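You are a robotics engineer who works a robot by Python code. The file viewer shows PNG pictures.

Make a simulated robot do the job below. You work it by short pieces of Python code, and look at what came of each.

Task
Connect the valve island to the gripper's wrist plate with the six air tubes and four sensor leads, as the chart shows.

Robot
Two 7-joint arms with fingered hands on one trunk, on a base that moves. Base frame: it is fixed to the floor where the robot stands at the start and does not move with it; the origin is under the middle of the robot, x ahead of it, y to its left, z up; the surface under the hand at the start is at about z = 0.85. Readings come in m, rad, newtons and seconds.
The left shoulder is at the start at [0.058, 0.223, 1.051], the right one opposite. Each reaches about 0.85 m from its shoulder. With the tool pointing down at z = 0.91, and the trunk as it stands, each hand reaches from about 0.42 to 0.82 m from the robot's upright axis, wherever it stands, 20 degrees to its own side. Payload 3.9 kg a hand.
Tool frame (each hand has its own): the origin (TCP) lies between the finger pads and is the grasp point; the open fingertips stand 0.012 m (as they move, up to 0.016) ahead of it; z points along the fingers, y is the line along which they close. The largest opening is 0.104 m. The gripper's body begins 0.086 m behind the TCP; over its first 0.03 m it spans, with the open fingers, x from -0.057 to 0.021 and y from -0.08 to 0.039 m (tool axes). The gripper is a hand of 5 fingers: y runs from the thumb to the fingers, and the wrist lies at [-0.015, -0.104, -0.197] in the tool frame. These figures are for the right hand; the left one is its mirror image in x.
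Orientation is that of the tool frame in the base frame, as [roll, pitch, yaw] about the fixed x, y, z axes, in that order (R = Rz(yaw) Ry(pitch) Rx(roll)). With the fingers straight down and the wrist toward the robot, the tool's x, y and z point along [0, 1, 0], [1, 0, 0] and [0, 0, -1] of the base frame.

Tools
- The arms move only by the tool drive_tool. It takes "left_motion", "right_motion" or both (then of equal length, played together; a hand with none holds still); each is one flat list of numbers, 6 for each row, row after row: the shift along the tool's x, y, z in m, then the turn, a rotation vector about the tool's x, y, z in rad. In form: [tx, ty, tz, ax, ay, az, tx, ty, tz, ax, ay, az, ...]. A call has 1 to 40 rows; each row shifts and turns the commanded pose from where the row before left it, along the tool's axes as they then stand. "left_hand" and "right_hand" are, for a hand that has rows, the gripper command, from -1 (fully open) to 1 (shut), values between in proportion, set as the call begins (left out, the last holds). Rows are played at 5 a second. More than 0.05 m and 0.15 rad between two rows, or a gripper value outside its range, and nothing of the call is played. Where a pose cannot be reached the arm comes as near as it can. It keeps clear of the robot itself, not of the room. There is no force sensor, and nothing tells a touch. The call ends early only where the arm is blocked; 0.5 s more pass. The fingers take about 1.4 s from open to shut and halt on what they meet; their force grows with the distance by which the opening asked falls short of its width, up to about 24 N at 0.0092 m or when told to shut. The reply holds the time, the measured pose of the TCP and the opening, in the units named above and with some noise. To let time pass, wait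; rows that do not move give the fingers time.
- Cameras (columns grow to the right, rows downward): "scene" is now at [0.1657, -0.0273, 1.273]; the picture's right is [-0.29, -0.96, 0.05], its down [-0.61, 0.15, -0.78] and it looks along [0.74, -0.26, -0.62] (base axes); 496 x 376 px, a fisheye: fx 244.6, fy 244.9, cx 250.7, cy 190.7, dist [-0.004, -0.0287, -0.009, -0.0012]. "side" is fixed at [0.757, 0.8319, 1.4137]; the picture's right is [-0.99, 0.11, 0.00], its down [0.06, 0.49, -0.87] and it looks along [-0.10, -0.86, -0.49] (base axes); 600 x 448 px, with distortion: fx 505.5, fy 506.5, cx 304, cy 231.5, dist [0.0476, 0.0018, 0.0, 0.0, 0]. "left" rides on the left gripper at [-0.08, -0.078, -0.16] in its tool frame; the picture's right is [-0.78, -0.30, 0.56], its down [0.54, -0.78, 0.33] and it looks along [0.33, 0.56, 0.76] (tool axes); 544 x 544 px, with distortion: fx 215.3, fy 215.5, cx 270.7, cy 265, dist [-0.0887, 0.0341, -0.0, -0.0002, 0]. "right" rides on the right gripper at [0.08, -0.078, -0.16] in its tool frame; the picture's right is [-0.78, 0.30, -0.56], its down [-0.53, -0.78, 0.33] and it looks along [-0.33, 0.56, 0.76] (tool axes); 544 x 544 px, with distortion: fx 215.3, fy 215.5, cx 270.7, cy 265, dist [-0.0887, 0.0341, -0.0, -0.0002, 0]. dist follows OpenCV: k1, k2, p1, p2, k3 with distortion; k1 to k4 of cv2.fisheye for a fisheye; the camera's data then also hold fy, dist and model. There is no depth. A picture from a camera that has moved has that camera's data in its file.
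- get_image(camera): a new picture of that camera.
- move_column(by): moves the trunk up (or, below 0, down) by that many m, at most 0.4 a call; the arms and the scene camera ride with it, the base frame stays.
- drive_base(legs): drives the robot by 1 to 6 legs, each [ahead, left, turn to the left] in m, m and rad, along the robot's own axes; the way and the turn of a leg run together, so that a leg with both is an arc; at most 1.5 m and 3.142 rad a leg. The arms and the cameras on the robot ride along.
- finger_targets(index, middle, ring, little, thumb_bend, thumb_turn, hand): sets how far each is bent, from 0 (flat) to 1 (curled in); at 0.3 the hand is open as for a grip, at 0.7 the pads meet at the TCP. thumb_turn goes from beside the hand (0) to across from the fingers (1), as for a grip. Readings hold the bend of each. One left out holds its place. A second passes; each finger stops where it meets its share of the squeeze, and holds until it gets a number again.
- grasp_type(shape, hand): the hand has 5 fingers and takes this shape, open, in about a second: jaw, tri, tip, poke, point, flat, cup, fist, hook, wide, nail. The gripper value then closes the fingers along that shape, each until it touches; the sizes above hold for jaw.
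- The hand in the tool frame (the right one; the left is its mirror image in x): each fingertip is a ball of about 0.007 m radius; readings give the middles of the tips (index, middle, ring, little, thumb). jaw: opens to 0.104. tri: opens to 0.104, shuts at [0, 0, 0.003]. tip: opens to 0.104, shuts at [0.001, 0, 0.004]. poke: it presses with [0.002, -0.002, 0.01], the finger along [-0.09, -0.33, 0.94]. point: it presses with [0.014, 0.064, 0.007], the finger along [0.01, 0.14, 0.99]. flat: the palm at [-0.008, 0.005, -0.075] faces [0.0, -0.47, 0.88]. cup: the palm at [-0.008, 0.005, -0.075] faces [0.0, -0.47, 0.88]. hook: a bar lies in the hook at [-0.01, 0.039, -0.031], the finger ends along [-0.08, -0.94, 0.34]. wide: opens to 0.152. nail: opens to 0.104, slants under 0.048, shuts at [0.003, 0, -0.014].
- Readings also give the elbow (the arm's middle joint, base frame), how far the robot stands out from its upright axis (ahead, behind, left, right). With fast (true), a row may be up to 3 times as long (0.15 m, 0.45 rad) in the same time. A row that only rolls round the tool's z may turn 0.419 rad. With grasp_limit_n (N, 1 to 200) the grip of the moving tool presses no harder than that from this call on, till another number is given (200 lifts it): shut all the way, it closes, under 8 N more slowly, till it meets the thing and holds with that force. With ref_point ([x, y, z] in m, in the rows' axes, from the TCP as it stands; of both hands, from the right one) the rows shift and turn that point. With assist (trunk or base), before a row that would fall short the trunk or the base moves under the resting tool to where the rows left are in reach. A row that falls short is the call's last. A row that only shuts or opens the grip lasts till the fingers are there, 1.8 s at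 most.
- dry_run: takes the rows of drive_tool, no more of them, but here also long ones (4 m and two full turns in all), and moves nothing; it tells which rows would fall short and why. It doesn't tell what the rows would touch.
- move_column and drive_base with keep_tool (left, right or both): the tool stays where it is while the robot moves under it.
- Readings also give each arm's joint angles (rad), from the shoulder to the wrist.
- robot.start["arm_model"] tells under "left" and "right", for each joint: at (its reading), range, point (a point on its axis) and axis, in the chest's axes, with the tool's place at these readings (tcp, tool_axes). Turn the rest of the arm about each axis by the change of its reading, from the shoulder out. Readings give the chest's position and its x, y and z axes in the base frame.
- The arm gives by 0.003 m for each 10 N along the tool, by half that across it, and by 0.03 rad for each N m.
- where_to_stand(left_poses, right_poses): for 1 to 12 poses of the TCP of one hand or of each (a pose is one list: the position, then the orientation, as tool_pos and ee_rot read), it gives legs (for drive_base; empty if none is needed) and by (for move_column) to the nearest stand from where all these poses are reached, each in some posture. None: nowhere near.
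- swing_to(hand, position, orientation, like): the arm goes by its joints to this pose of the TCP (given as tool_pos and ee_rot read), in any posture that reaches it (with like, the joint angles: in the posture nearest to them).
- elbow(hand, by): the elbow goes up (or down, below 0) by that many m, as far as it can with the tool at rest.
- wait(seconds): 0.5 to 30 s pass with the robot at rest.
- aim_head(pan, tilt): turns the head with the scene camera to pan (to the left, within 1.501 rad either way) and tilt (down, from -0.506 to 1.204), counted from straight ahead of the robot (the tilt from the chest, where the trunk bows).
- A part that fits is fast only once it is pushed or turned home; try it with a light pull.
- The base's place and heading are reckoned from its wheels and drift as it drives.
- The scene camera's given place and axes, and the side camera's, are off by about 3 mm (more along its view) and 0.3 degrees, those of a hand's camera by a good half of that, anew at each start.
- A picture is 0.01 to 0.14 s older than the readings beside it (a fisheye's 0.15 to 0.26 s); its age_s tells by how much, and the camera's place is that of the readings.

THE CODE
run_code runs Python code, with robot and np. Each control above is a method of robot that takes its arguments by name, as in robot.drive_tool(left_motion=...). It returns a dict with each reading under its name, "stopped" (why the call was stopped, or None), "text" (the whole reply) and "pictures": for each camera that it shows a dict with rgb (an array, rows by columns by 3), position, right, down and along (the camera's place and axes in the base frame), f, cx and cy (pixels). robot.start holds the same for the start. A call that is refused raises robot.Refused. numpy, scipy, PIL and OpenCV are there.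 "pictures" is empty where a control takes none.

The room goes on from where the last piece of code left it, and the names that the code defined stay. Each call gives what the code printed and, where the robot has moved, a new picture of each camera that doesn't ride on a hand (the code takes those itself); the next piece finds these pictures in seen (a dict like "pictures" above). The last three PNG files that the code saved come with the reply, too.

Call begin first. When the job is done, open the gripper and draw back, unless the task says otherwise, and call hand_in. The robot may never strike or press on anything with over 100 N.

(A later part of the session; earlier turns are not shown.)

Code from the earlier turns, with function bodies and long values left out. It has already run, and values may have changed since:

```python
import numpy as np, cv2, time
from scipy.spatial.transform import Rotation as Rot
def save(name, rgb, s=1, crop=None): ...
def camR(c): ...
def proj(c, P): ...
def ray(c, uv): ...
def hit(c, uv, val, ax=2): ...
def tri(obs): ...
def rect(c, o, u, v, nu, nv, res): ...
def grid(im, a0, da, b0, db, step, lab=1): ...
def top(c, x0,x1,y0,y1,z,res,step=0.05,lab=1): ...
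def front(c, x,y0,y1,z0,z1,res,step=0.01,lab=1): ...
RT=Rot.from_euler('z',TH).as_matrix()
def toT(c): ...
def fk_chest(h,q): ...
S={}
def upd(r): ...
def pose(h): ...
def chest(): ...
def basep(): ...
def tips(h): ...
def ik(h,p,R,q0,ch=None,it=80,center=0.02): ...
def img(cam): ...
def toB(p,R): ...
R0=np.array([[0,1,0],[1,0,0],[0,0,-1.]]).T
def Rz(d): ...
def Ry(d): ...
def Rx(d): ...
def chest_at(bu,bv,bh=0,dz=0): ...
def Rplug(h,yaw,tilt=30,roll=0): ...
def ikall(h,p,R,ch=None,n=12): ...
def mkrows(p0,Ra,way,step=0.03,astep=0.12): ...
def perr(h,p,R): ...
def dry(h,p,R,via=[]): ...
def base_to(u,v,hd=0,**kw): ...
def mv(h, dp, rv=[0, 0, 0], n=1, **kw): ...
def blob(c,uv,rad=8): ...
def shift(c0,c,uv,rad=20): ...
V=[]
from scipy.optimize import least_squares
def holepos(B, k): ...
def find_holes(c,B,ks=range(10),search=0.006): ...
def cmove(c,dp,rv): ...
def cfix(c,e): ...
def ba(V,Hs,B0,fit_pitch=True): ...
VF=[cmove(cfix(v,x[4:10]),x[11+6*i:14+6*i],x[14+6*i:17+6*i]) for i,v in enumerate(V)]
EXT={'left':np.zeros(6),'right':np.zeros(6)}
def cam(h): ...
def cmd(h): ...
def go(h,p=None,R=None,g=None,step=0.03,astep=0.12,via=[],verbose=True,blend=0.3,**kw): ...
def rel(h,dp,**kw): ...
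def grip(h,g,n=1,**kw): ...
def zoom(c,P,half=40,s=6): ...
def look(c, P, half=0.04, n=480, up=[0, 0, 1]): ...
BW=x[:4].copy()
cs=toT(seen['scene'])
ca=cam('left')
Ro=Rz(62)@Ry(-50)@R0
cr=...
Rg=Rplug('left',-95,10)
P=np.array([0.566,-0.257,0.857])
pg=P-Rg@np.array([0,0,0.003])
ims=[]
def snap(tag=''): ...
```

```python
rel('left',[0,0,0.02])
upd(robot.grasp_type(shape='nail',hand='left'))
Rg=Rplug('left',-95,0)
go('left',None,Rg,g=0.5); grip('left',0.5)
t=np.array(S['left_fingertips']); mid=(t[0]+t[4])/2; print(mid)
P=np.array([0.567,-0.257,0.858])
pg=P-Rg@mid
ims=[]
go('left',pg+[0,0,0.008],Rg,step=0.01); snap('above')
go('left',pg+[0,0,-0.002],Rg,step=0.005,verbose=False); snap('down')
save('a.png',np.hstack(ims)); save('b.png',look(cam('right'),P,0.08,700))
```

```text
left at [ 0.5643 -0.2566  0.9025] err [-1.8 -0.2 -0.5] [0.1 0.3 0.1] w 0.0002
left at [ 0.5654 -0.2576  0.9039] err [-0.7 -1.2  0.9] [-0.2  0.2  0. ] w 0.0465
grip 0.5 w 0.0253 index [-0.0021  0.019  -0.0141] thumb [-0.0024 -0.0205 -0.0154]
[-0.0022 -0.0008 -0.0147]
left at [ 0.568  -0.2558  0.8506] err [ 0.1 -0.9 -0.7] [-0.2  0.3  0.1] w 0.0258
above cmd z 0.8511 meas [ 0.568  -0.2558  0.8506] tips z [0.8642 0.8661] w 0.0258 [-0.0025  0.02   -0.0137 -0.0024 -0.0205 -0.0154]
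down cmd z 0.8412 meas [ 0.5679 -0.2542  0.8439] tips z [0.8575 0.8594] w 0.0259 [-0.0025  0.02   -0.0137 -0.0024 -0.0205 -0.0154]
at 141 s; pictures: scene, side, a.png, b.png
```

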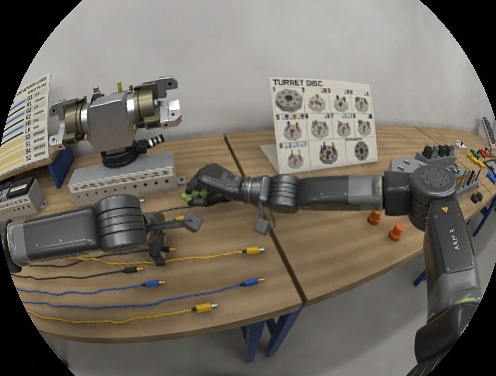

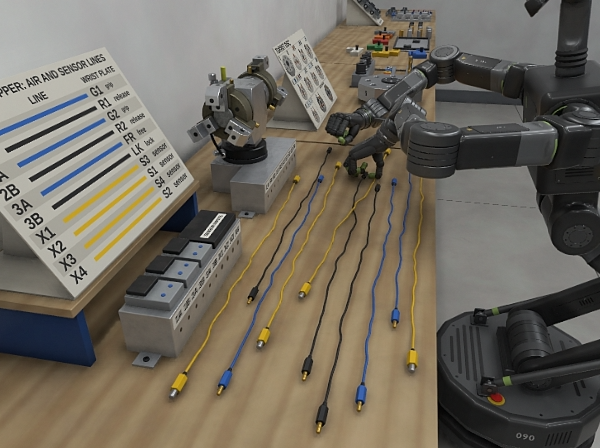

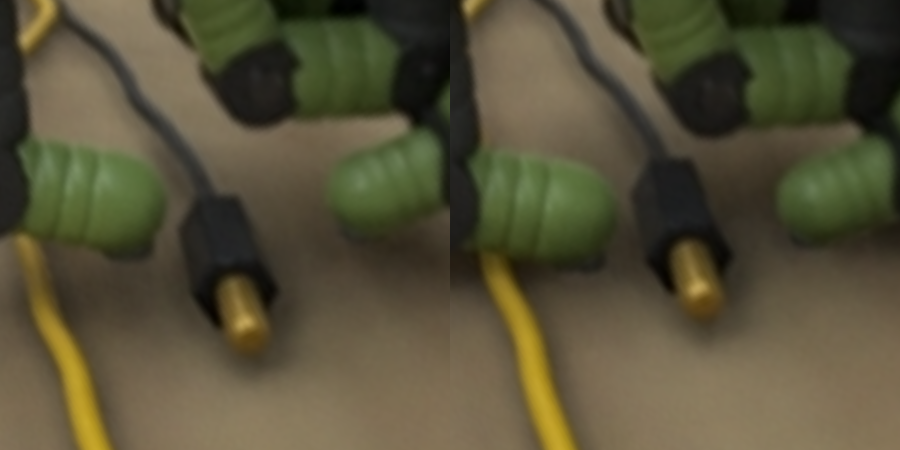

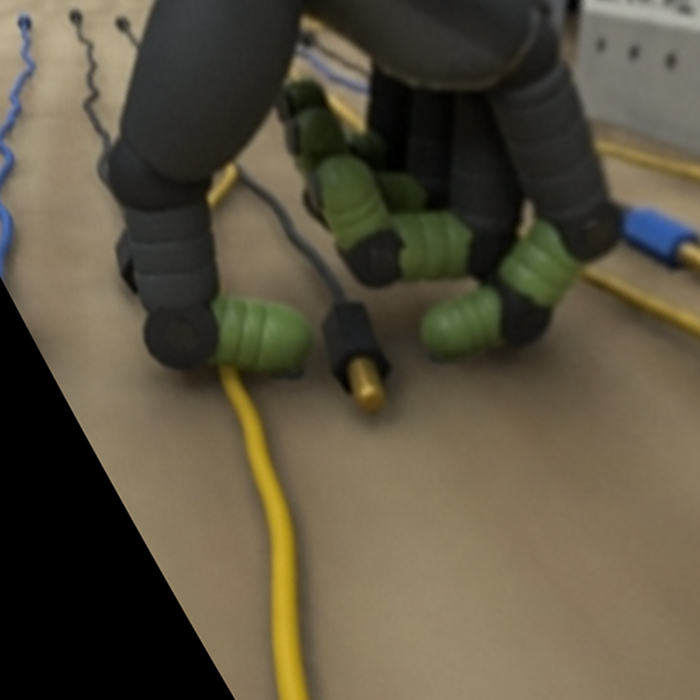

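```python
ims=[]
grip('left',1,grasp_limit_n=5); snap('shut')
rel('left',[0,0,0.008],step=0.008,verbose=False); snap('lift')
rel('left',[0,0,0.024],step=0.008,verbose=False); snap('lift')
save('a.png',np.hstack(ims)); ca=cam('left'); save('b.png',np.hstack([look(cam('right'),tips('left')[[0,4]].mean(0),0.07,600),look(ca,tips('left')[[0,4]].mean(0),0.05,600)]))
```

```text
grip 1 w 0.0109 index [-0.0039  0.0106 -0.0123] thumb [-0.0028 -0.0144 -0.0155]
shut cmd z 0.8412 meas [ 0.5682 -0.2545  0.8438] tips z [0.8561 0.8594] w 0.0109 [-0.0039  0.0106 -0.0123 -0.0028 -0.0144 -0.0155]
lift cmd z 0.8492 meas [ 0.5687 -0.2549  0.85  ] tips z [0.8627 0.8647] w 0.0071 [-0.0039  0.0088 -0.0127 -0.0027 -0.0126 -0.0146]
lift cmd z 0.8732 meas [ 0.5674 -0.2546  0.874 ] tips z [0.8867 0.8887] w 0.0063 [-0.0039  0.0088 -0.0127 -0.0027 -0.0126 -0.0146]
at 144 s; pictures: scene, side, a.png, b.png
```

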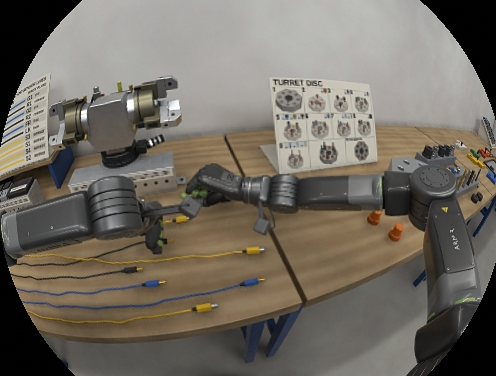

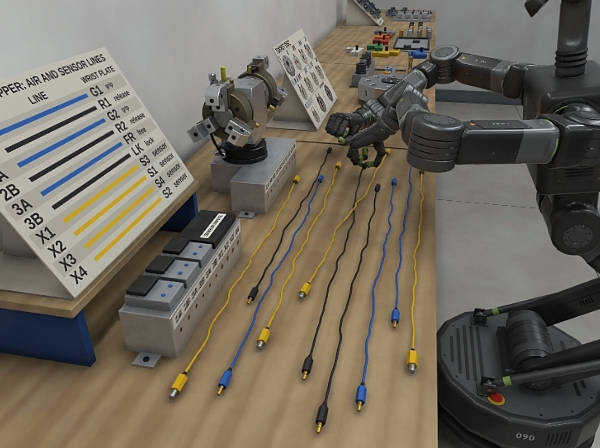

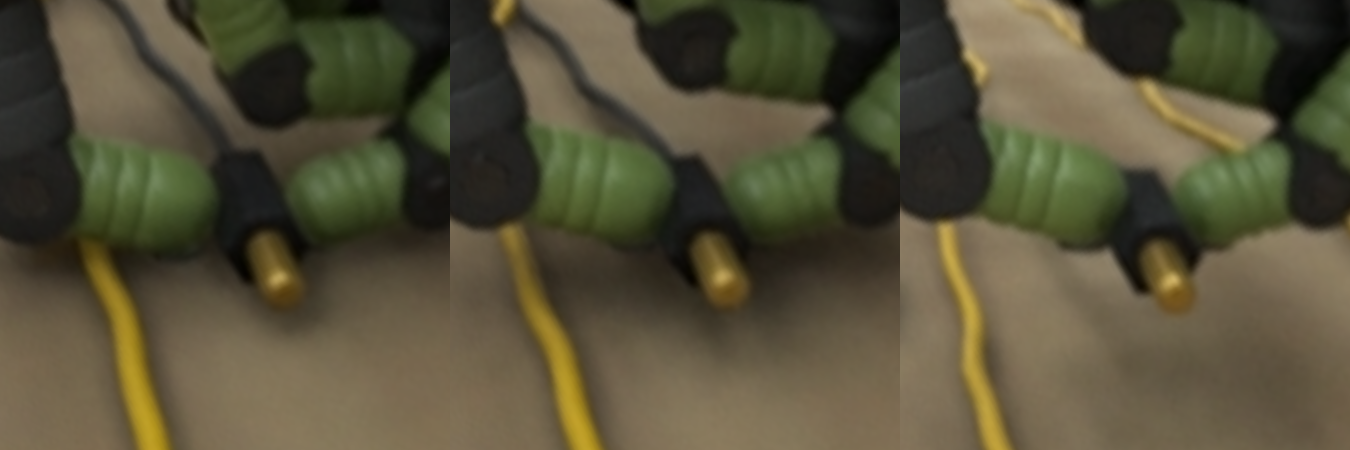

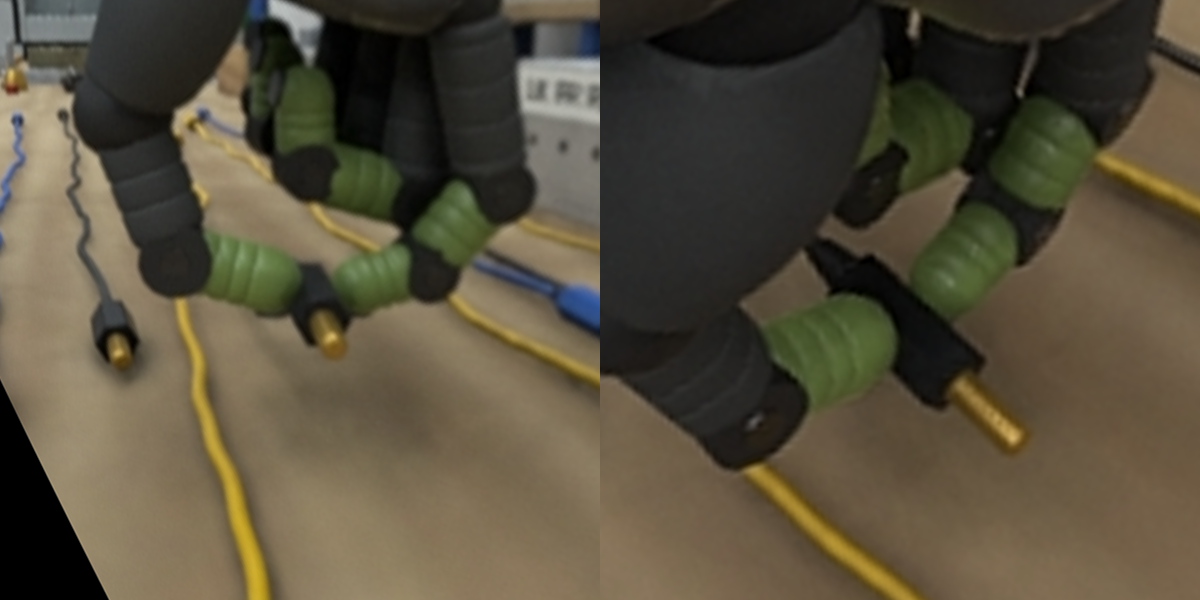

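```python
lib6 = r'''
DIM={'air':dict(L=0.027,R=0.0068,Lp=0.014,r=0.0025),'sen':dict(L=0.028,R=0.0083,Lp=0.010,r=0.004)}
def dims(col): return DIM['sen' if col=='Y' else 'air']
def pframe(x): return Rot.from_euler('ZYX',[x[3],-x[4],x[5]]).as_matrix()   # x=[F(3),yaw,pitch up,roll]; column 0 = axis
def pdir(x): return pframe(x)[:,0]
def ptip(x,col): return x[:3]+pdir(x)*dims(col)['Lp']
def contour(c,x,col,D=None):
    # returns local 3D points on outline (plug frame), image normals, class (0 pin,1 body)
    D=D or dims(col); R=pframe(x); F=x[:3]; cl=R.T@(c['position']-F); W=lambda Q: F+np.asarray(Q)@R.T
    pts=[]; nrm=[]; cls=[]
    a=np.arange(6)*np.pi/3; hexv=np.stack([0*a,np.cos(a),np.sin(a)],1)*D['R']
    Vb=np.vstack([hexv,hexv-[D['L'],0,0]]); ub=proj(c,W(Vb)).astype(np.float32)
    b=np.arange(24)*np.pi/12; cir=np.stack([0*b,np.cos(b),np.sin(b)],1); ro=min(0.002,D['r'])
    Vp=np.vstack([cir*D['r']]+[cir*(D['r']-ro+ro*np.cos(t))+[D['Lp']-ro+ro*np.sin(t),0,0] for t in (0,0.5,1.0,1.57)]); up=proj(c,W(Vp)).astype(np.float32)
    Vc=np.vstack([cir*0.0045-[D['L'],0,0],cir*0.003-[D['L']+0.01,0,0]]); uc=proj(c,W(Vc)).astype(np.float32)
    hp,hb,hc=cv2.convexHull(up),cv2.convexHull(ub),cv2.convexHull(uc)
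    for k,(Vv,uu) in enumerate(((Vp,up),(Vb,ub))):
        idx=cv2.convexHull(uu,returnPoints=False).ravel(); cen=uu[idx].mean(0); acc=0.
        for i,j in zip(idx,np.roll(idx,-1)):
            d=uu[j]-uu[i]; l=np.hypot(*d)
            if l<1e-4: continue
            n=np.array([d[1],-d[0]])/l; n*=np.sign(n@(uu[i]-cen))
            while acc<l:
                t=acc/l; acc+=0.7; q=Vv[i]+(Vv[j]-Vv[i])*t; u=tuple(map(float,uu[i]+d*t))
                if k==0 and (q[0]<0.0005 or (cl[0]<0 and cv2.pointPolygonTest(hb,u,True)>-1)): continue
                if k==1 and (cv2.pointPolygonTest(hp,u,True)>-1 or cv2.pointPolygonTest(hc,u,True)>-1 or min(t,1-t)*l<0.7): continue
                pts.append(q); nrm.append(n); cls.append(k)
            acc-=l
    return np.array(pts),np.array(nrm),np.array(cls)
def feat(c,col):
    key='feat'+col
    if key not in c:
        I=c['rgb'].astype(np.float32); Rr,G,B=I[...,0],I[...,1],I[...,2]; lum=I.mean(2)
        green=((G-Rr>6)&(G-B>14)).astype(np.float32)
        gold=(0.6*Rr+0.4*G-B)
        if col=='K': body=-lum; pin=gold+0.15*lum
        elif col=='B': body=(B-Rr)*0.8; pin=gold+0.15*lum
        else: body=gold; pin=(B-Rr)+0.3*lum
        c[key]=(pin,body,green)
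    return c[key]
def samp(F,uv): return cv2.remap(F,uv[...,0].astype(np.float32),uv[...,1].astype(np.float32),cv2.INTER_CUBIC)
def edges(c,x,col,rng_,D=None,occ=None):
    Q,N,K=contour(c,x,col,D)
    if len(Q)==0: return Q,N,Q[:,:2] if Q.ndim==2 else Q,np.zeros(0),K
    Pw=x[:3]+Q@pframe(x).T; uv=proj(c,Pw); f=feat(c,col)
    s=np.arange(-rng_-1,rng_+1.01,0.25); U=uv[:,None]+s[None,:,None]*N[:,None]
    prof=np.where(K[:,None]==0,samp(f[0],U),samp(f[1],U)); g=prof[:,:-6]-prof[:,6:]; s2=s[3:-3]
    j=(g*np.exp(-0.5*(s2/(rng_*1.0))**2)).argmax(1); jj=np.clip(j,1,len(s2)-2); ii=np.arange(len(j))
    a,b,d=g[ii,jj-1],g[ii,jj],g[ii,jj+1]; off=s2[jj]+0.25*np.clip(0.5*(a-d)/(a-2*b+d-1e-6),-1,1)
    w=np.clip((b-8)/20,0,1)*(j==jj)
    if col=='K':
        ins=-samp(f[1],(uv+(off-1.5)[:,None]*N)[:,None])[:,0]; w=w*np.where(K==1,ins<75,1)
    e=uv+off[:,None]*N
    gr=np.maximum(samp(f[2],(e+1.5*N)[:,None])[:,0],samp(f[2],(e-1.0*N)[:,None])[:,0]); w=w*(gr<0.3)
    if col=='Y': w=w*np.where(K==0,0.4,1)
    for (a0,a1,r) in (occ or []):
        for t in np.linspace(0,1,8):
            o=a0+(a1-a0)*t; dv=Pw-c['position']; L=np.linalg.norm(dv,axis=1); dv=dv/L[:,None]; tt=dv@(o-c['position'])
            w=w*~((np.linalg.norm(np.cross(dv,o-c['position']),axis=1)<r)&(tt<L+0.002))
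    w=w*(uv.min(1)>3)*(uv.max(1)<540)
    return Q,N,e,w,K
def fitplug(cams,x0,col,sig=[0.004]*3+[0.2,0.2,0.5],ranges=(4,3,2,1.5,1.5),occ=None,D=None,x_init=None,extra=None):
    x0=np.array(x0,float); x=x0.copy() if x_init is None else np.array(x_init,float); sig=np.array(sig)
    for rg in ranges:
        E=[edges(c,x,col,rg,D,occ) for c in cams]
        def f(z):
            R=pframe(z); r=[(z-x0)/sig*0.5]
            for c,(Q,N,e,w,K) in zip(cams,E):
                if len(Q): r.append(np.sqrt(w)*((proj(c,z[:3]+Q@R.T)-e)*N).sum(1))
            if extra: r.append(extra(z))
            return np.concatenate(r)
        s=least_squares(f,x,x_scale=[1e-3]*3+[0.03]*3,loss='cauchy',f_scale=max(0.35,rg/5),max_nfev=20); x=s.x
    sc=[]
    for c in cams:
        Q,N,e,w,K=edges(c,x,col,1.5,D,occ)
        if len(Q)==0: sc.append(0); continue
        d=((proj(c,x[:3]+Q@pframe(x).T)-e)*N).sum(1); sc.append(float((w*np.exp(-0.5*(d/0.45)**2)).sum()))
    return x,np.array(sc)
def fitmulti(cams,x0,col,starts,**kw):
    best=None
    for d in starts:
        x,sc=fitplug(cams,x0,col,x_init=np.array(x0)+np.array(d),**kw)
        if best is None or sc.sum()>best[1].sum(): best=(x,sc)
    return best
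def overlay(c,x,col,half=0.03,n=420,marks=[],cen=None,up=[0,0,1],gamma=0.8):
    P=np.array(x[:3] if cen is None else cen); d=P-c['position']; L=np.linalg.norm(d); d/=L; r=np.cross(d,up); r/=np.linalg.norm(r); dn=np.cross(d,r)
    im=look(c,P,half,n,up); im=(255*(im/255.)**gamma).astype(np.uint8)
    def px(Q):
        v=np.atleast_2d(Q)-c['position']; v=v/(v@d)[:,None]*L; return np.stack([v@r,v@dn],1)/(2*half/n)+n/2
    if x is not None:
        Q,N,K=contour(c,x,col)
        if len(Q):
            for q in px(x[:3]+Q[::2]@pframe(x).T): cv2.circle(im,(int(round(q[0])),int(round(q[1]))),1,(255,0,255),-1)
    for m in marks:
        q=px(m)[0]; cv2.drawMarker(im,(int(round(q[0])),int(round(q[1]))),(0,255,255),cv2.MARKER_CROSS,9,1)
    return im
def xstr(x): return 'F %s yaw %.1f pitch %.1f roll %.0f'%(np.round(x[:3]*1000,1),*np.degrees(x[3:6]))
'''
open('lib6.py','w').write(lib6); exec(lib6)
t0=time.time()
xk,sc=fitplug(VF[:4],[0.567,-0.273,0.856,np.radians(-97),0,0],'K'); print(xstr(xk),sc,time.time()-t0)
xy,sc=fitplug(VF[:4],[0.646,-0.324,0.857,np.radians(-90),0,0],'Y'); print(xstr(xy),sc)
save('a.png',np.vstack([np.hstack([overlay(c,xk,'K',n=360) for c in VF[:4]]),np.hstack([overlay(c,xy,'Y',n=360) for c in VF[:4]])]))
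for col,x_ in (('K',xk),('Y',xy)):
  for key in ['L','R','Lp','r']:
    out=[]
    for dd in (-0.001,-0.0005,0,0.0005,0.001):
        D=dict(dims(col)); D[key]+=dd*(0.5 if key in 'Rr' else 1); out.append(round(fitplug(VF[:4],x_,col,D=D,ranges=(1.5,1.5))[1].sum()))
    print(col,key,out)
```

```text
F [ 567.2 -272.4  854.8] yaw -96.7 pitch -0.0 roll 1 [ 73.9518  66.5668 119.7988 160.8588] 0.3907172679901123
F [ 646.7 -324.2  855.1] yaw -89.5 pitch -2.6 roll -8 [ 38.0951  27.2966  77.4634 105.5848]
K L [416, 420, 421, 422, 420]
K R [300, 359, 421, 389, 350]
K Lp [410, 417, 421, 429, 425]
K r [462, 447, 421, 396, 379]
Y L [247, 248, 247, 245, 246]
Y R [289, 279, 247, 227, 196]
Y Lp [246, 243, 247, 245, 248]
Y r [244, 246, 247, 246, 247]
at 144 s; pictures: a.png
```

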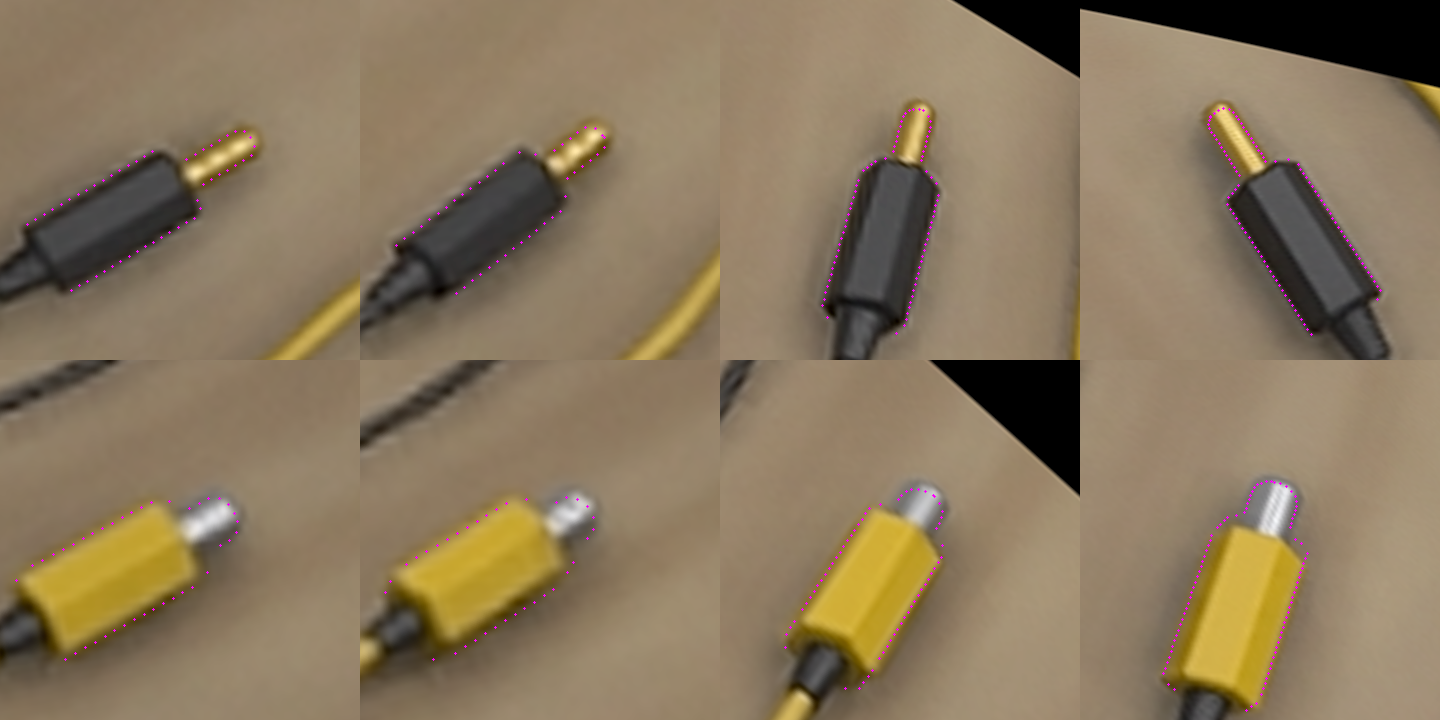

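```python
lib7 = r'''
DIM['air'].update(Lp=0.015,r=0.0023); DIM['sen'].update(R=0.0078,Lp=0.0105)
def register(c,B,ks=range(10),sp=0.0012,sr=0.0025,search=0.007,verbose=False):
    cc=c; h={}
    for it in range(2):
        h=find_holes(cc,B,ks,search if it==0 else 0.003)
        if len(h)==0: break
        k=np.array(list(h)); uv=np.array([h[i][0] for i in k])
        def f(d): return np.r_[((proj(cmove(c,d[:3],d[3:]),holepos(B,k))-uv)/0.1).ravel(),d[:3]/sp,d[3:]/sr]
        s=least_squares(f,np.zeros(6),x_scale=1e-3,loss='soft_l1',f_scale=2); cc=cmove(c,s.x[:3],s.x[3:])
    cc=dict(cc); cc['holes']=h; cc['raw']=c
    if len(h):
        cc['d']=s.x; cc['rms']=float(np.sqrt(np.mean(s.fun[:-6]**2))*0.1)
        if verbose: print('reg',list(h),'d',np.round(s.x*1000,1),'rms',round(cc['rms'],2))
    elif verbose: print('reg: no holes')
    return cc
def toolof(c):
    # tool pose as implied by the (registered) camera, via the fixed mount
    Rc=camR(c).T; m=MOUNT[c['hand']]; R=Rc@m[1].T; return c['position']-R@m[0],R
MOUNT={}
def cam(h):
    c=cfix(img(h),EXT[h]); c['tool']=pose(h); c['hand']=h; c['tips']=np.array(S[h+'_fingertips']); return c
def x_to_tool(x,tool):
    p,R=tool; return R.T@(x[:3]-p),R.T@pframe(x)
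def x_from_tool(ih,tool):
    p,R=tool; e=Rot.from_matrix(R@ih[1]).as_euler('ZYX'); return np.r_[p+R@ih[0],e[0],-e[1],e[2]]
def ihstr(ih,h='left'):
    d=ih[1][:,0]; sx=-1 if h=='left' else 1
    return 'in hand F %s tilt %.1f side %.1f'%(np.round(ih[0]*1000,1),np.degrees(np.arctan2(d[2],sx*d[0])),np.degrees(np.arcsin(d[1])))
'''
open('lib7.py','w').write(lib7); exec(lib7)
def mount_from(cs):
    ps=[c['tool'][1].T@(c['position']-c['tool'][0]) for c in cs]; Rs=Rot.from_matrix([c['tool'][1].T@camR(c).T for c in cs])
    return np.mean(ps,0),Rs.mean().as_matrix()
MOUNT['left']=mount_from([cfix(v,EXT['left']) for v in V]); print(MOUNT['left'])
cl=register(cam('left'),BW,verbose=True); cr=register(cam('right'),BW,verbose=True)
MOUNT['right']=mount_from([cr['raw']]); print(MOUNT['right'])
m=tips('left')[[0,4]].mean(0); x0=np.r_[m+[-0.001,-0.016,-0.003],np.radians(-95),0,0]
xh,sc=fitplug([cl,cr],x0,'K'); print(xstr(xh),sc,ihstr(x_to_tool(xh,toolof(cl))))
ims=[overlay(cl,xh,'K'),overlay(cr,xh,'K')]
grip('left',1,n=3,grasp_limit_n=15)
cl=register(cam('left'),BW,verbose=True); cr=register(cam('right'),BW,verbose=True)
xh,sc=fitplug([cl,cr],xh,'K'); print(xstr(xh),sc,ihstr(x_to_tool(xh,toolof(cl))))
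ims+=[overlay(cl,xh,'K'),overlay(cr,xh,'K')]
save('a.png',np.hstack(ims))
```

```text
(array([-0.0812, -0.079 , -0.1592]), array([[-0.7769,  0.533 ,  0.3351],
       [-0.2944, -0.778 ,  0.5549],
       [ 0.5565,  0.3325,  0.7614]]))
reg [2, 3, 4, 5, 6, 7, 8, 9] d [ 0.4 -0.1  1.  -1.9 -1.4  1.1] rms 0.06
reg [1, 2, 3, 4, 5, 6] d [-1.1 -4.8 -1.2 -1.2  1.5  5. ] rms 0.05
(array([ 0.0796, -0.0764, -0.1604]), array([[-0.7771, -0.5338, -0.3335],
       [ 0.2941, -0.7764,  0.5574],
       [-0.5565,  0.335 ,  0.7603]]))
F [ 564.6 -271.3  878.5] yaw -99.9 pitch 1.4 roll 4 [67.3803  0.8175] in hand F [-15.1  -1.6  -2.9] tilt -1.1 side -5.0
grip 1 w 0.0044 index [-0.0072  0.0084 -0.0124] thumb [-0.0021 -0.0132 -0.0139]
reg [2, 3, 4, 5, 6, 7, 8, 9] d [ 0.3 -0.1  1.  -1.8 -1.4  1. ] rms 0.05
reg [1, 2, 3, 4, 5, 6] d [-1.1 -4.7 -1.2 -1.5  1.5  4.8] rms 0.06
F [ 562.3 -272.1  880.4] yaw -105.7 pitch 9.6 roll 2 [62.2893  4.4776] in hand F [-16.   -3.9  -5.1] tilt -9.5 side -10.7
at 145 s; pictures: scene, side, a.png
```

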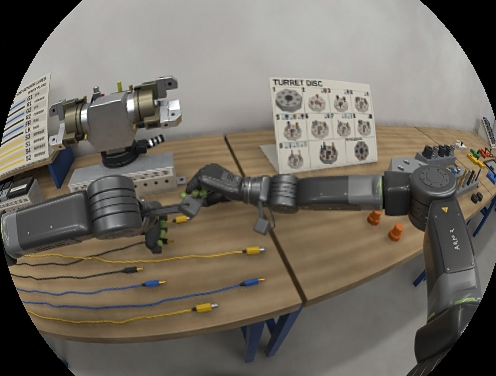

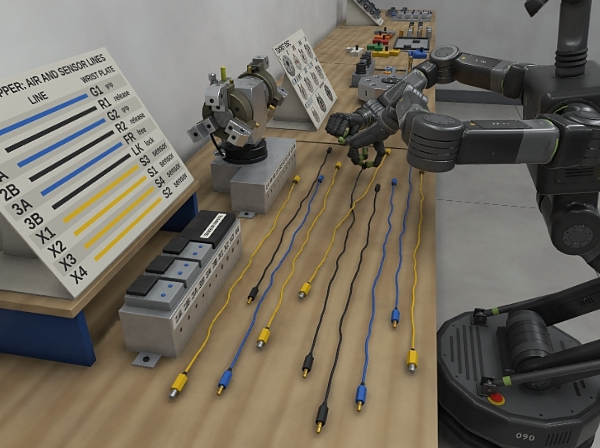

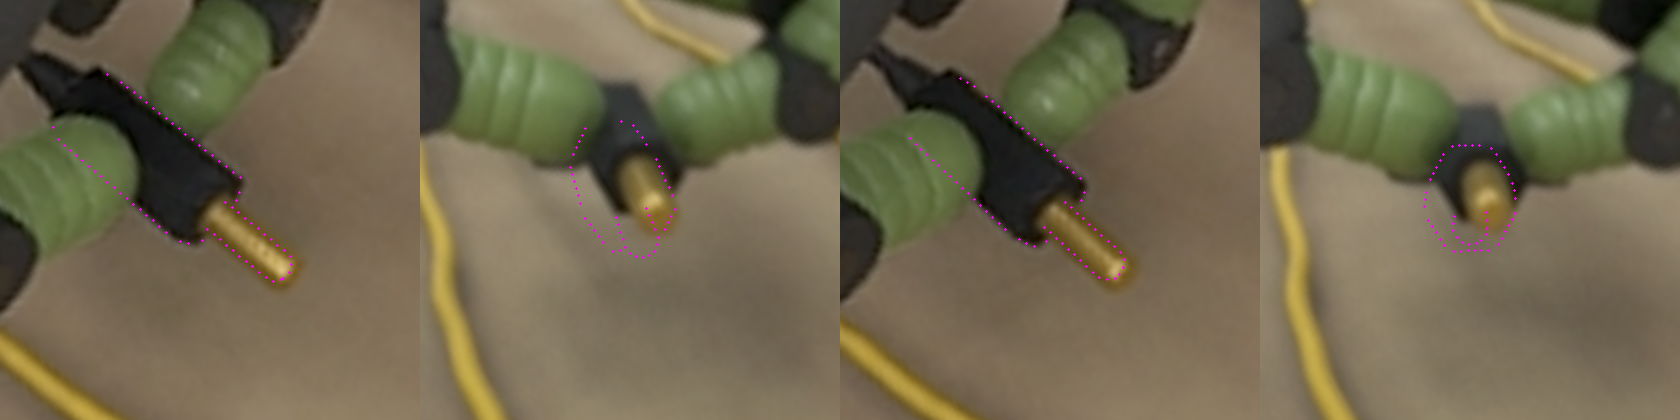

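```python
rel('left',[0,0,-0.027],step=0.008)
grip('left',0.5,grasp_limit_n=5)
rel('left',[0,0,0.02])
Rg=Rplug('left',-95,25)
mid=np.array([-0.0022,-0.0008,-0.0147])
P=np.array([0.567,-0.257,0.858])
go('left',P-Rg@mid+[0,0.01,0.025],Rg)
cl=register(cam('left'),BW,verbose=True)
xk,sc=fitmulti([cl],[0.567,-0.273,0.855,np.radians(-97),0,0],'K',[[a,b,0,0,0,0] for a in(-0.004,0,0.004) for b in (-0.004,0,0.004)],sig=[0.01,0.01,0.0001,0.3,0.01,0.05]); print(xstr(xk),sc)
ims=[overlay(cl,xk,'K',n=450)]
P=xk[:3]-pdir(xk)*0.016; P[2]=0.858
Rg=Rplug('left',np.degrees(xk[3]),25); pg=P-Rg@mid
go('left',pg+[0,0,0.01],Rg,step=0.01)
go('left',pg+[0,0,-0.001],Rg,step=0.005,verbose=False); snap('down')
grip('left',1,grasp_limit_n=5); snap('shut')
rel('left',[0,0,0.008],step=0.008,verbose=False); snap('lift')
rel('left',[0,0,0.024],step=0.008,verbose=False); snap('lift')
ims.append(look(cam('left'),tips('left')[[0,4]].mean(0),0.035,450))
save('a.png',np.vstack([np.hstack(ims[:3]),np.hstack(ims[3:])]))
```

```text
left at [ 0.5689 -0.2555  0.8467] err [ 0.9 -0.7  0.4] [-0.2  0.3  0. ] w 0.0042
grip 0.5 w 0.0264 index [-0.0034  0.0199 -0.0138] thumb [-0.002  -0.0215 -0.015 ]
left at [ 0.5683 -0.2539  0.8671] err [0.4 0.9 0.8] [-0.2  0.3  0. ] w 0.0264
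left at [ 0.5673 -0.2514  0.8696] err [-0.1 -0.2  0.9] [-0.   0.2  0.1] w 0.0264
reg [0, 1, 2, 3, 4, 5, 6, 7, 8, 9] d [-0.8  0.3  0.8  1.6 -0.4  1.2] rms 0.03
F [ 561.7 -274.2  855. ] yaw -102.4 pitch -0.2 roll 1 [86.2965]
left at [ 0.563  -0.2629  0.8539] err [-2.1 -0.   0.2] [-0.1 -0.1  0.1] w 0.0264
down cmd z 0.8427 meas [ 0.5656 -0.2631  0.8443] tips z [0.8583 0.8589] w 0.0267 [-0.0034  0.0199 -0.0138 -0.0025 -0.0208 -0.015 ]
grip 1 w 0.007 index [-0.0042  0.0089 -0.0127] thumb [-0.0036 -0.0141 -0.0143]
shut cmd z 0.8427 meas [ 0.5657 -0.2631  0.8446] tips z [0.8579 0.859 ] w 0.007 [-0.0042  0.0089 -0.0127 -0.0036 -0.0141 -0.0143]
lift cmd z 0.8507 meas [ 0.5642 -0.2631  0.8523] tips z [0.8656 0.8667] w 0.0057 [-0.0042  0.0089 -0.0127 -0.0036 -0.0141 -0.0143]
lift cmd z 0.8747 meas [ 0.5646 -0.2633  0.8757] tips z [0.8886 0.8901] w 0.0058 [-0.0029  0.0087 -0.0129 -0.0036 -0.0141 -0.0143]
at 155 s; pictures: scene, side, a.png
```

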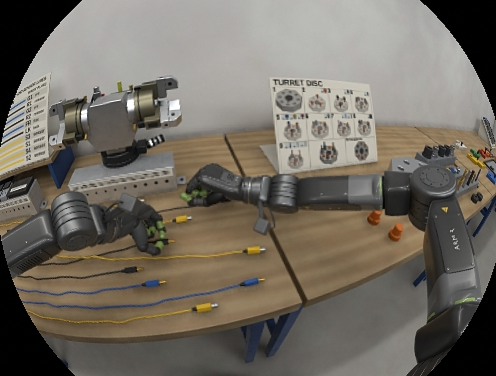

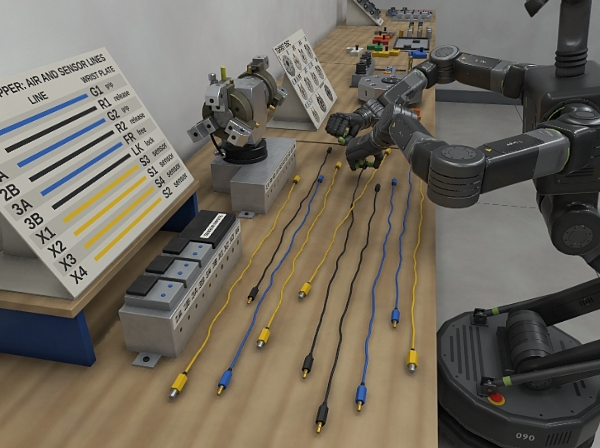

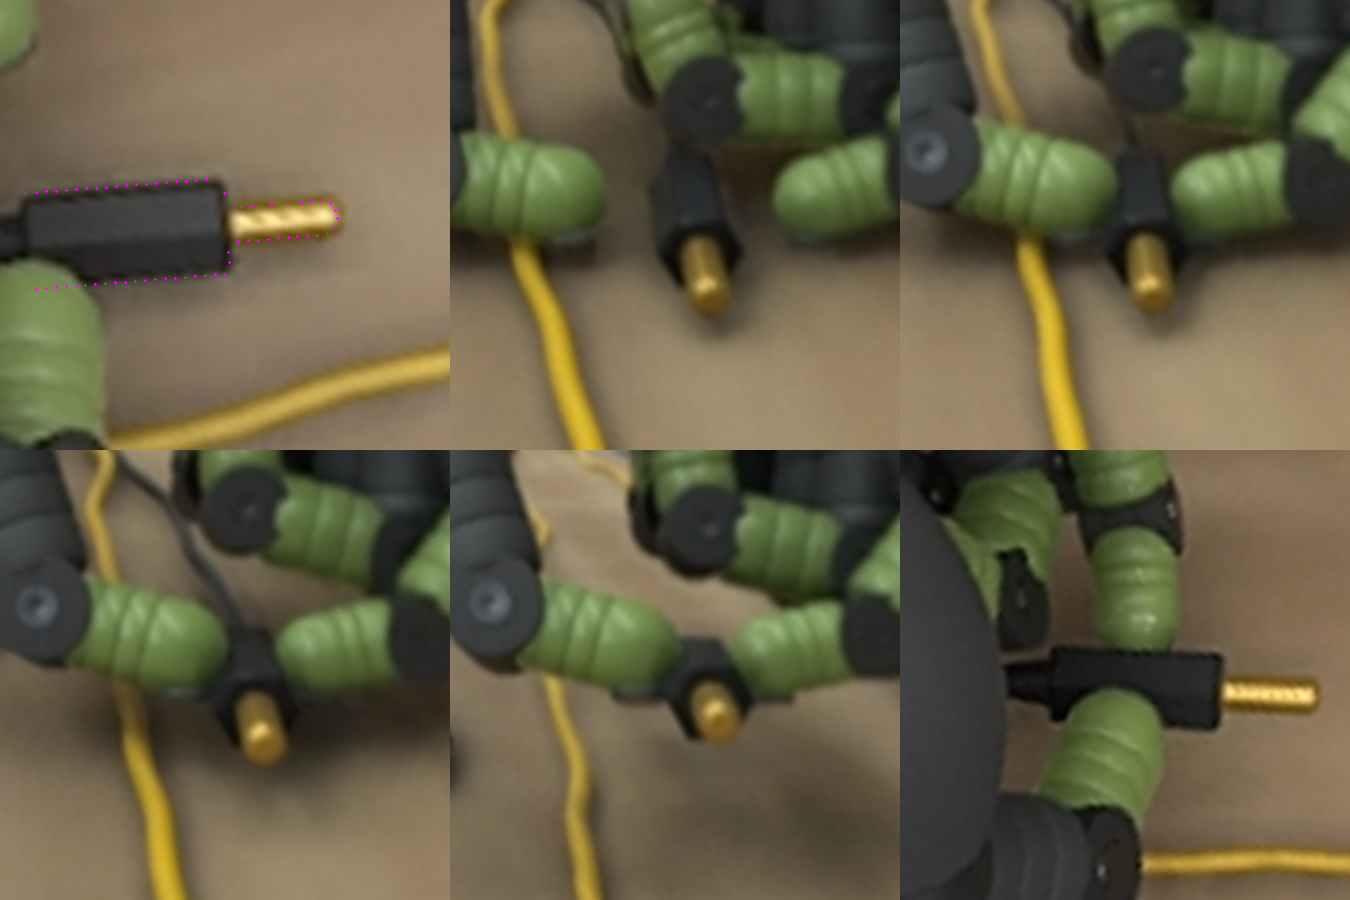

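```python
lib8 = r'''
OTH={'left':'right','right':'left'}
def fit2(co,cb,x0,col,wide=True):
    # own camera first, then search along its ray in the other camera
    x0=np.array(x0,float); R=pframe(x0)
    st=[np.zeros(6)]
    if wide: st=[np.r_[R@[a,b,0],0,pp,0] for a in (-0.003,0.003) for b in(-0.002,0.002) for pp in (-0.15,0.15)]
    x1,sc=fitmulti([co],x0,col,st,sig=[0.003]*3+[0.15,0.2,0.3],ranges=(4,2,1.5))
    if cb is None: return x1,sc
    r=x1[:3]-co['position']; r/=np.linalg.norm(r); d=pdir(x1); n=np.cross(d,r); n/=np.linalg.norm(n)
    cand=[]
    for s in (np.arange(-0.009,0.0091,0.003) if wide else (-0.002,0,0.002)):
        for a in ((-0.25,0,0.25) if wide else (0,)):
            Rn=Rot.from_rotvec(n*a).as_matrix()@pframe(x1); e=Rot.from_matrix(Rn).as_euler('ZYX'); xx=np.r_[x1[:3]+r*s,e[0],-e[1],e[2]]
            xx,sc=fitplug([co,cb],xx,col,sig=[0.004]*3+[0.3,0.3,0.3],ranges=(3,2)); cand.append((sc.sum(),xx))
    cand.sort(key=lambda a:-a[0]); best=None
    for s,xx in cand[:3]:
        xx,sc=fitplug([co,cb],xx,col,sig=[0.004]*3+[0.3,0.3,0.3],ranges=(2,1.5,1.5))
        if best is None or sc.sum()>best[1].sum(): best=(xx,sc)
    return best
IH={}
def ih_guess(h,c,col,tilt=0,back=0.016):
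    sx=-1 if h=='left' else 1; m=(c['tips'][0]+c['tips'][4])/2; t=np.radians(tilt)
    d=np.array([sx*np.cos(t),0,np.sin(t)]); up=np.array([sx*np.sin(t),0,-np.cos(t)])
    return m+d*back-up*0.004, np.stack([d,np.cross(up,d),up],1)
def measure(h,col,B,wide=True,obs=True,name='a.png',marks=[],ks=range(10),reg=True):
    co=cam(h); cb=cam(OTH[h]) if obs else None
    if reg:
        co=register(co,B,ks,verbose=True)
        if obs: cb=register(cb,B,ks,verbose=True)
    tl=toolof(co); x0=x_from_tool(IH[h] if h in IH else ih_guess(h,co,col),tl)
    x,sc=fit2(co,cb,x0,col,wide); IH[h]=x_to_tool(x,tl)
    print(xstr(x),'tip',np.round(ptip(x,col)*1000,1),'score',np.round(sc),ihstr(IH[h],h),'w',S[h+'_grip_width'])
    ims=[overlay(c,x,col,marks=marks) for c in (co,cb) if c is not None]
    if name: save(name,np.hstack(ims))
    return x,co,cb,ims
'''
open('lib8.py','w').write(lib8); exec(lib8)
t0=time.time()
x_,co,cb,i1=measure('left','K',BW); print(time.time()-t0)
rel('left',[0,0,0.03],step=0.01)
x_,co,cb,i2=measure('left','K',BW)
save('a.png',np.hstack(i1+i2))
```

```text
reg [0, 1, 2, 3, 4, 5, 6, 7, 8, 9] d [-0.3 -0.4  0.  -0.7  0.1 -0.1] rms 0.03
reg [0, 1, 2, 3, 4, 5, 6] d [-1.1 -4.3 -1.2 -1.4  1.5  4. ] rms 0.06
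F [ 557.6 -274.1  889.8] yaw -105.6 pitch 12.8 roll 53 tip [ 553.7 -288.2  893.1] score [66. 10.] in hand F [-16.5  -5.2  -7.4] tilt 12.3 side -3.3 w 0.0058
5.803178548812866
left at [ 0.5651 -0.2636  0.905 ] err [ 0.1 -0.6  0.3] [-0.1 -0.2  0.2] w 0.0058
reg [0, 1, 2, 3, 4, 5, 6, 7, 8, 9] d [ 0.6 -0.3  0.7  0.5 -1.4 -0.3] rms 0.03
reg [0, 1, 2, 3, 4, 5, 6] d [-1.1 -4.4 -1.3 -1.4  1.6  4.1] rms 0.06
F [ 560.  -275.7  912.7] yaw -97.6 pitch -2.4 roll 50 tip [ 558.1 -290.6  912.1] score [66. 14.] in hand F [-14.4  -2.1  -1.2] tilt 27.5 side 4.6 w 0.0058
at 156 s; pictures: scene, side, a.png
```

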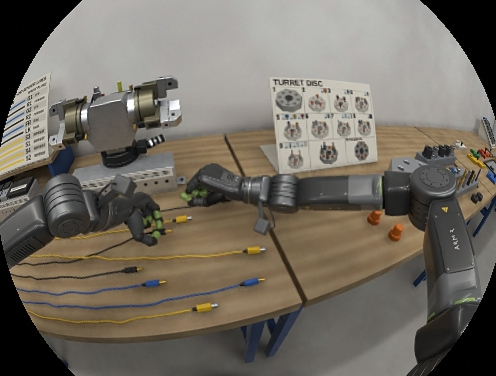

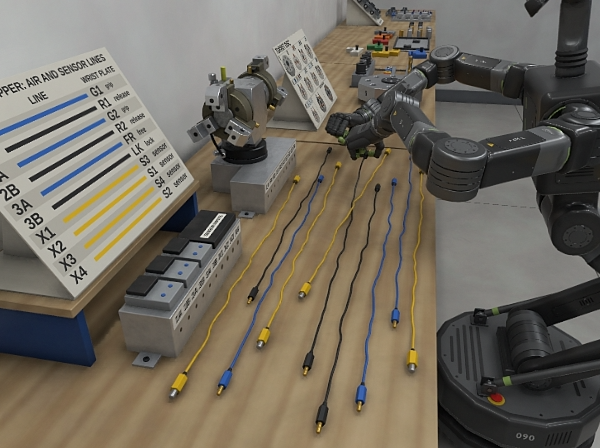

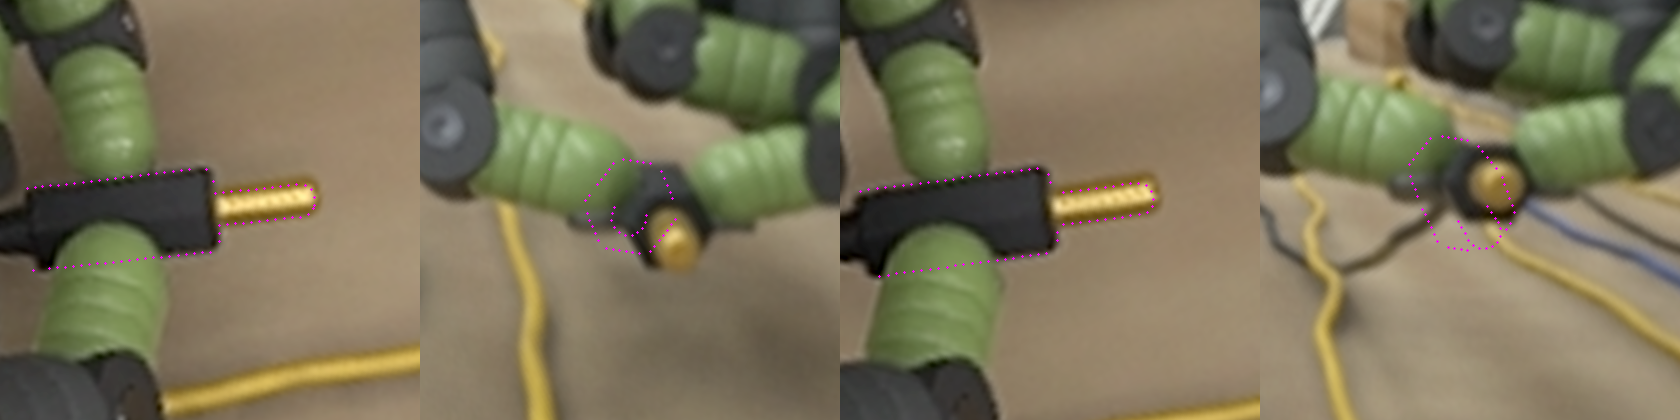

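```python
def pinblob(c,uv,rad=14,thr=0.5):
    g=feat(c,'K')[0]; u0,v0=int(uv[0]),int(uv[1]); w=g[v0-rad:v0+rad+1,u0-rad:u0+rad+1]; bg=np.median(w); m=np.clip((w-bg)/(w.max()-bg)-0.25,0,0.35)
    yy,xx=np.mgrid[-rad:rad+1,-rad:rad+1]; return np.array([u0+(xx*m).sum()/m.sum(),v0+(yy*m).sum()/m.sum()])
Pm=x_[:3]+pdir(x_)*0.008
ul=pinblob(co,proj(co,Pm)); ur=pinblob(cb,proj(cb,Pm),20); print(ul,ur,proj(cb,Pm))
for a,an in ((co,'reg'),(co['raw'],'raw')):
    for b,bn in ((cb,'reg'),(cb['raw'],'raw')): print(an,bn,tri([(a,ul),(b,ur)]))
print({k:np.round(proj(cb['raw'],holepos(BW,k))-v[0],2) for k,v in cb['holes'].items()})
print({k:np.round(proj(cb,holepos(BW,k))-v[0],2) for k,v in cb['holes'].items()})
print(tips('left')[[0,4]])
save('a.png',np.vstack([front(c,0.7663,-0.25,0.03,0.84,0.94,0.0003,0.01,2) for c in (cb['raw'],cb,co)]))
save('b.png',np.hstack([overlay(c,None,'K',0.04,500,marks=list(tips('left')[[0,4]]),cen=Pm) for c in (co['raw'],cb['raw'],cb)]))
```

```text
[294.4725 293.426 ] [155.7893 223.8074] [148.6723 220.0634]
reg reg (array([ 0.5621, -0.2846,  0.9118]), [[-0.8, -2.3], [-3.2, -0.4]])
reg raw (array([ 0.562 , -0.2844,  0.9139]), [[-1.1, -3.1], [-4.4, -0.6]])
raw reg (array([ 0.5617, -0.2844,  0.9115]), [[-1.1, -2.9], [-4.0, -0.6]])
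raw raw (array([ 0.5615, -0.2842,  0.9137]), [[-1.3, -3.7], [-5.2, -0.7]])
{0: array([-0.96,  0.82]), 1: array([-1.07,  0.83]), 2: array([-0.98,  0.97]), 3: array([-0.84,  1.03]), 4: array([-0.7 ,  1.17]), 5: array([-0.61,  1.42]), 6: array([-0.45,  1.67])}
{0: array([0.05, 0.03]), 1: array([-0.11, -0.05]), 2: array([-0.09, -0.02]), 3: array([-0.02, -0.07]), 4: array([ 0.03, -0.06]), 5: array([0.03, 0.04]), 6: array([0.07, 0.12])}
[[ 0.5737 -0.2636  0.9181]
 [ 0.5519 -0.2578  0.9194]]
at 156 s; pictures: a.png, b.png
```

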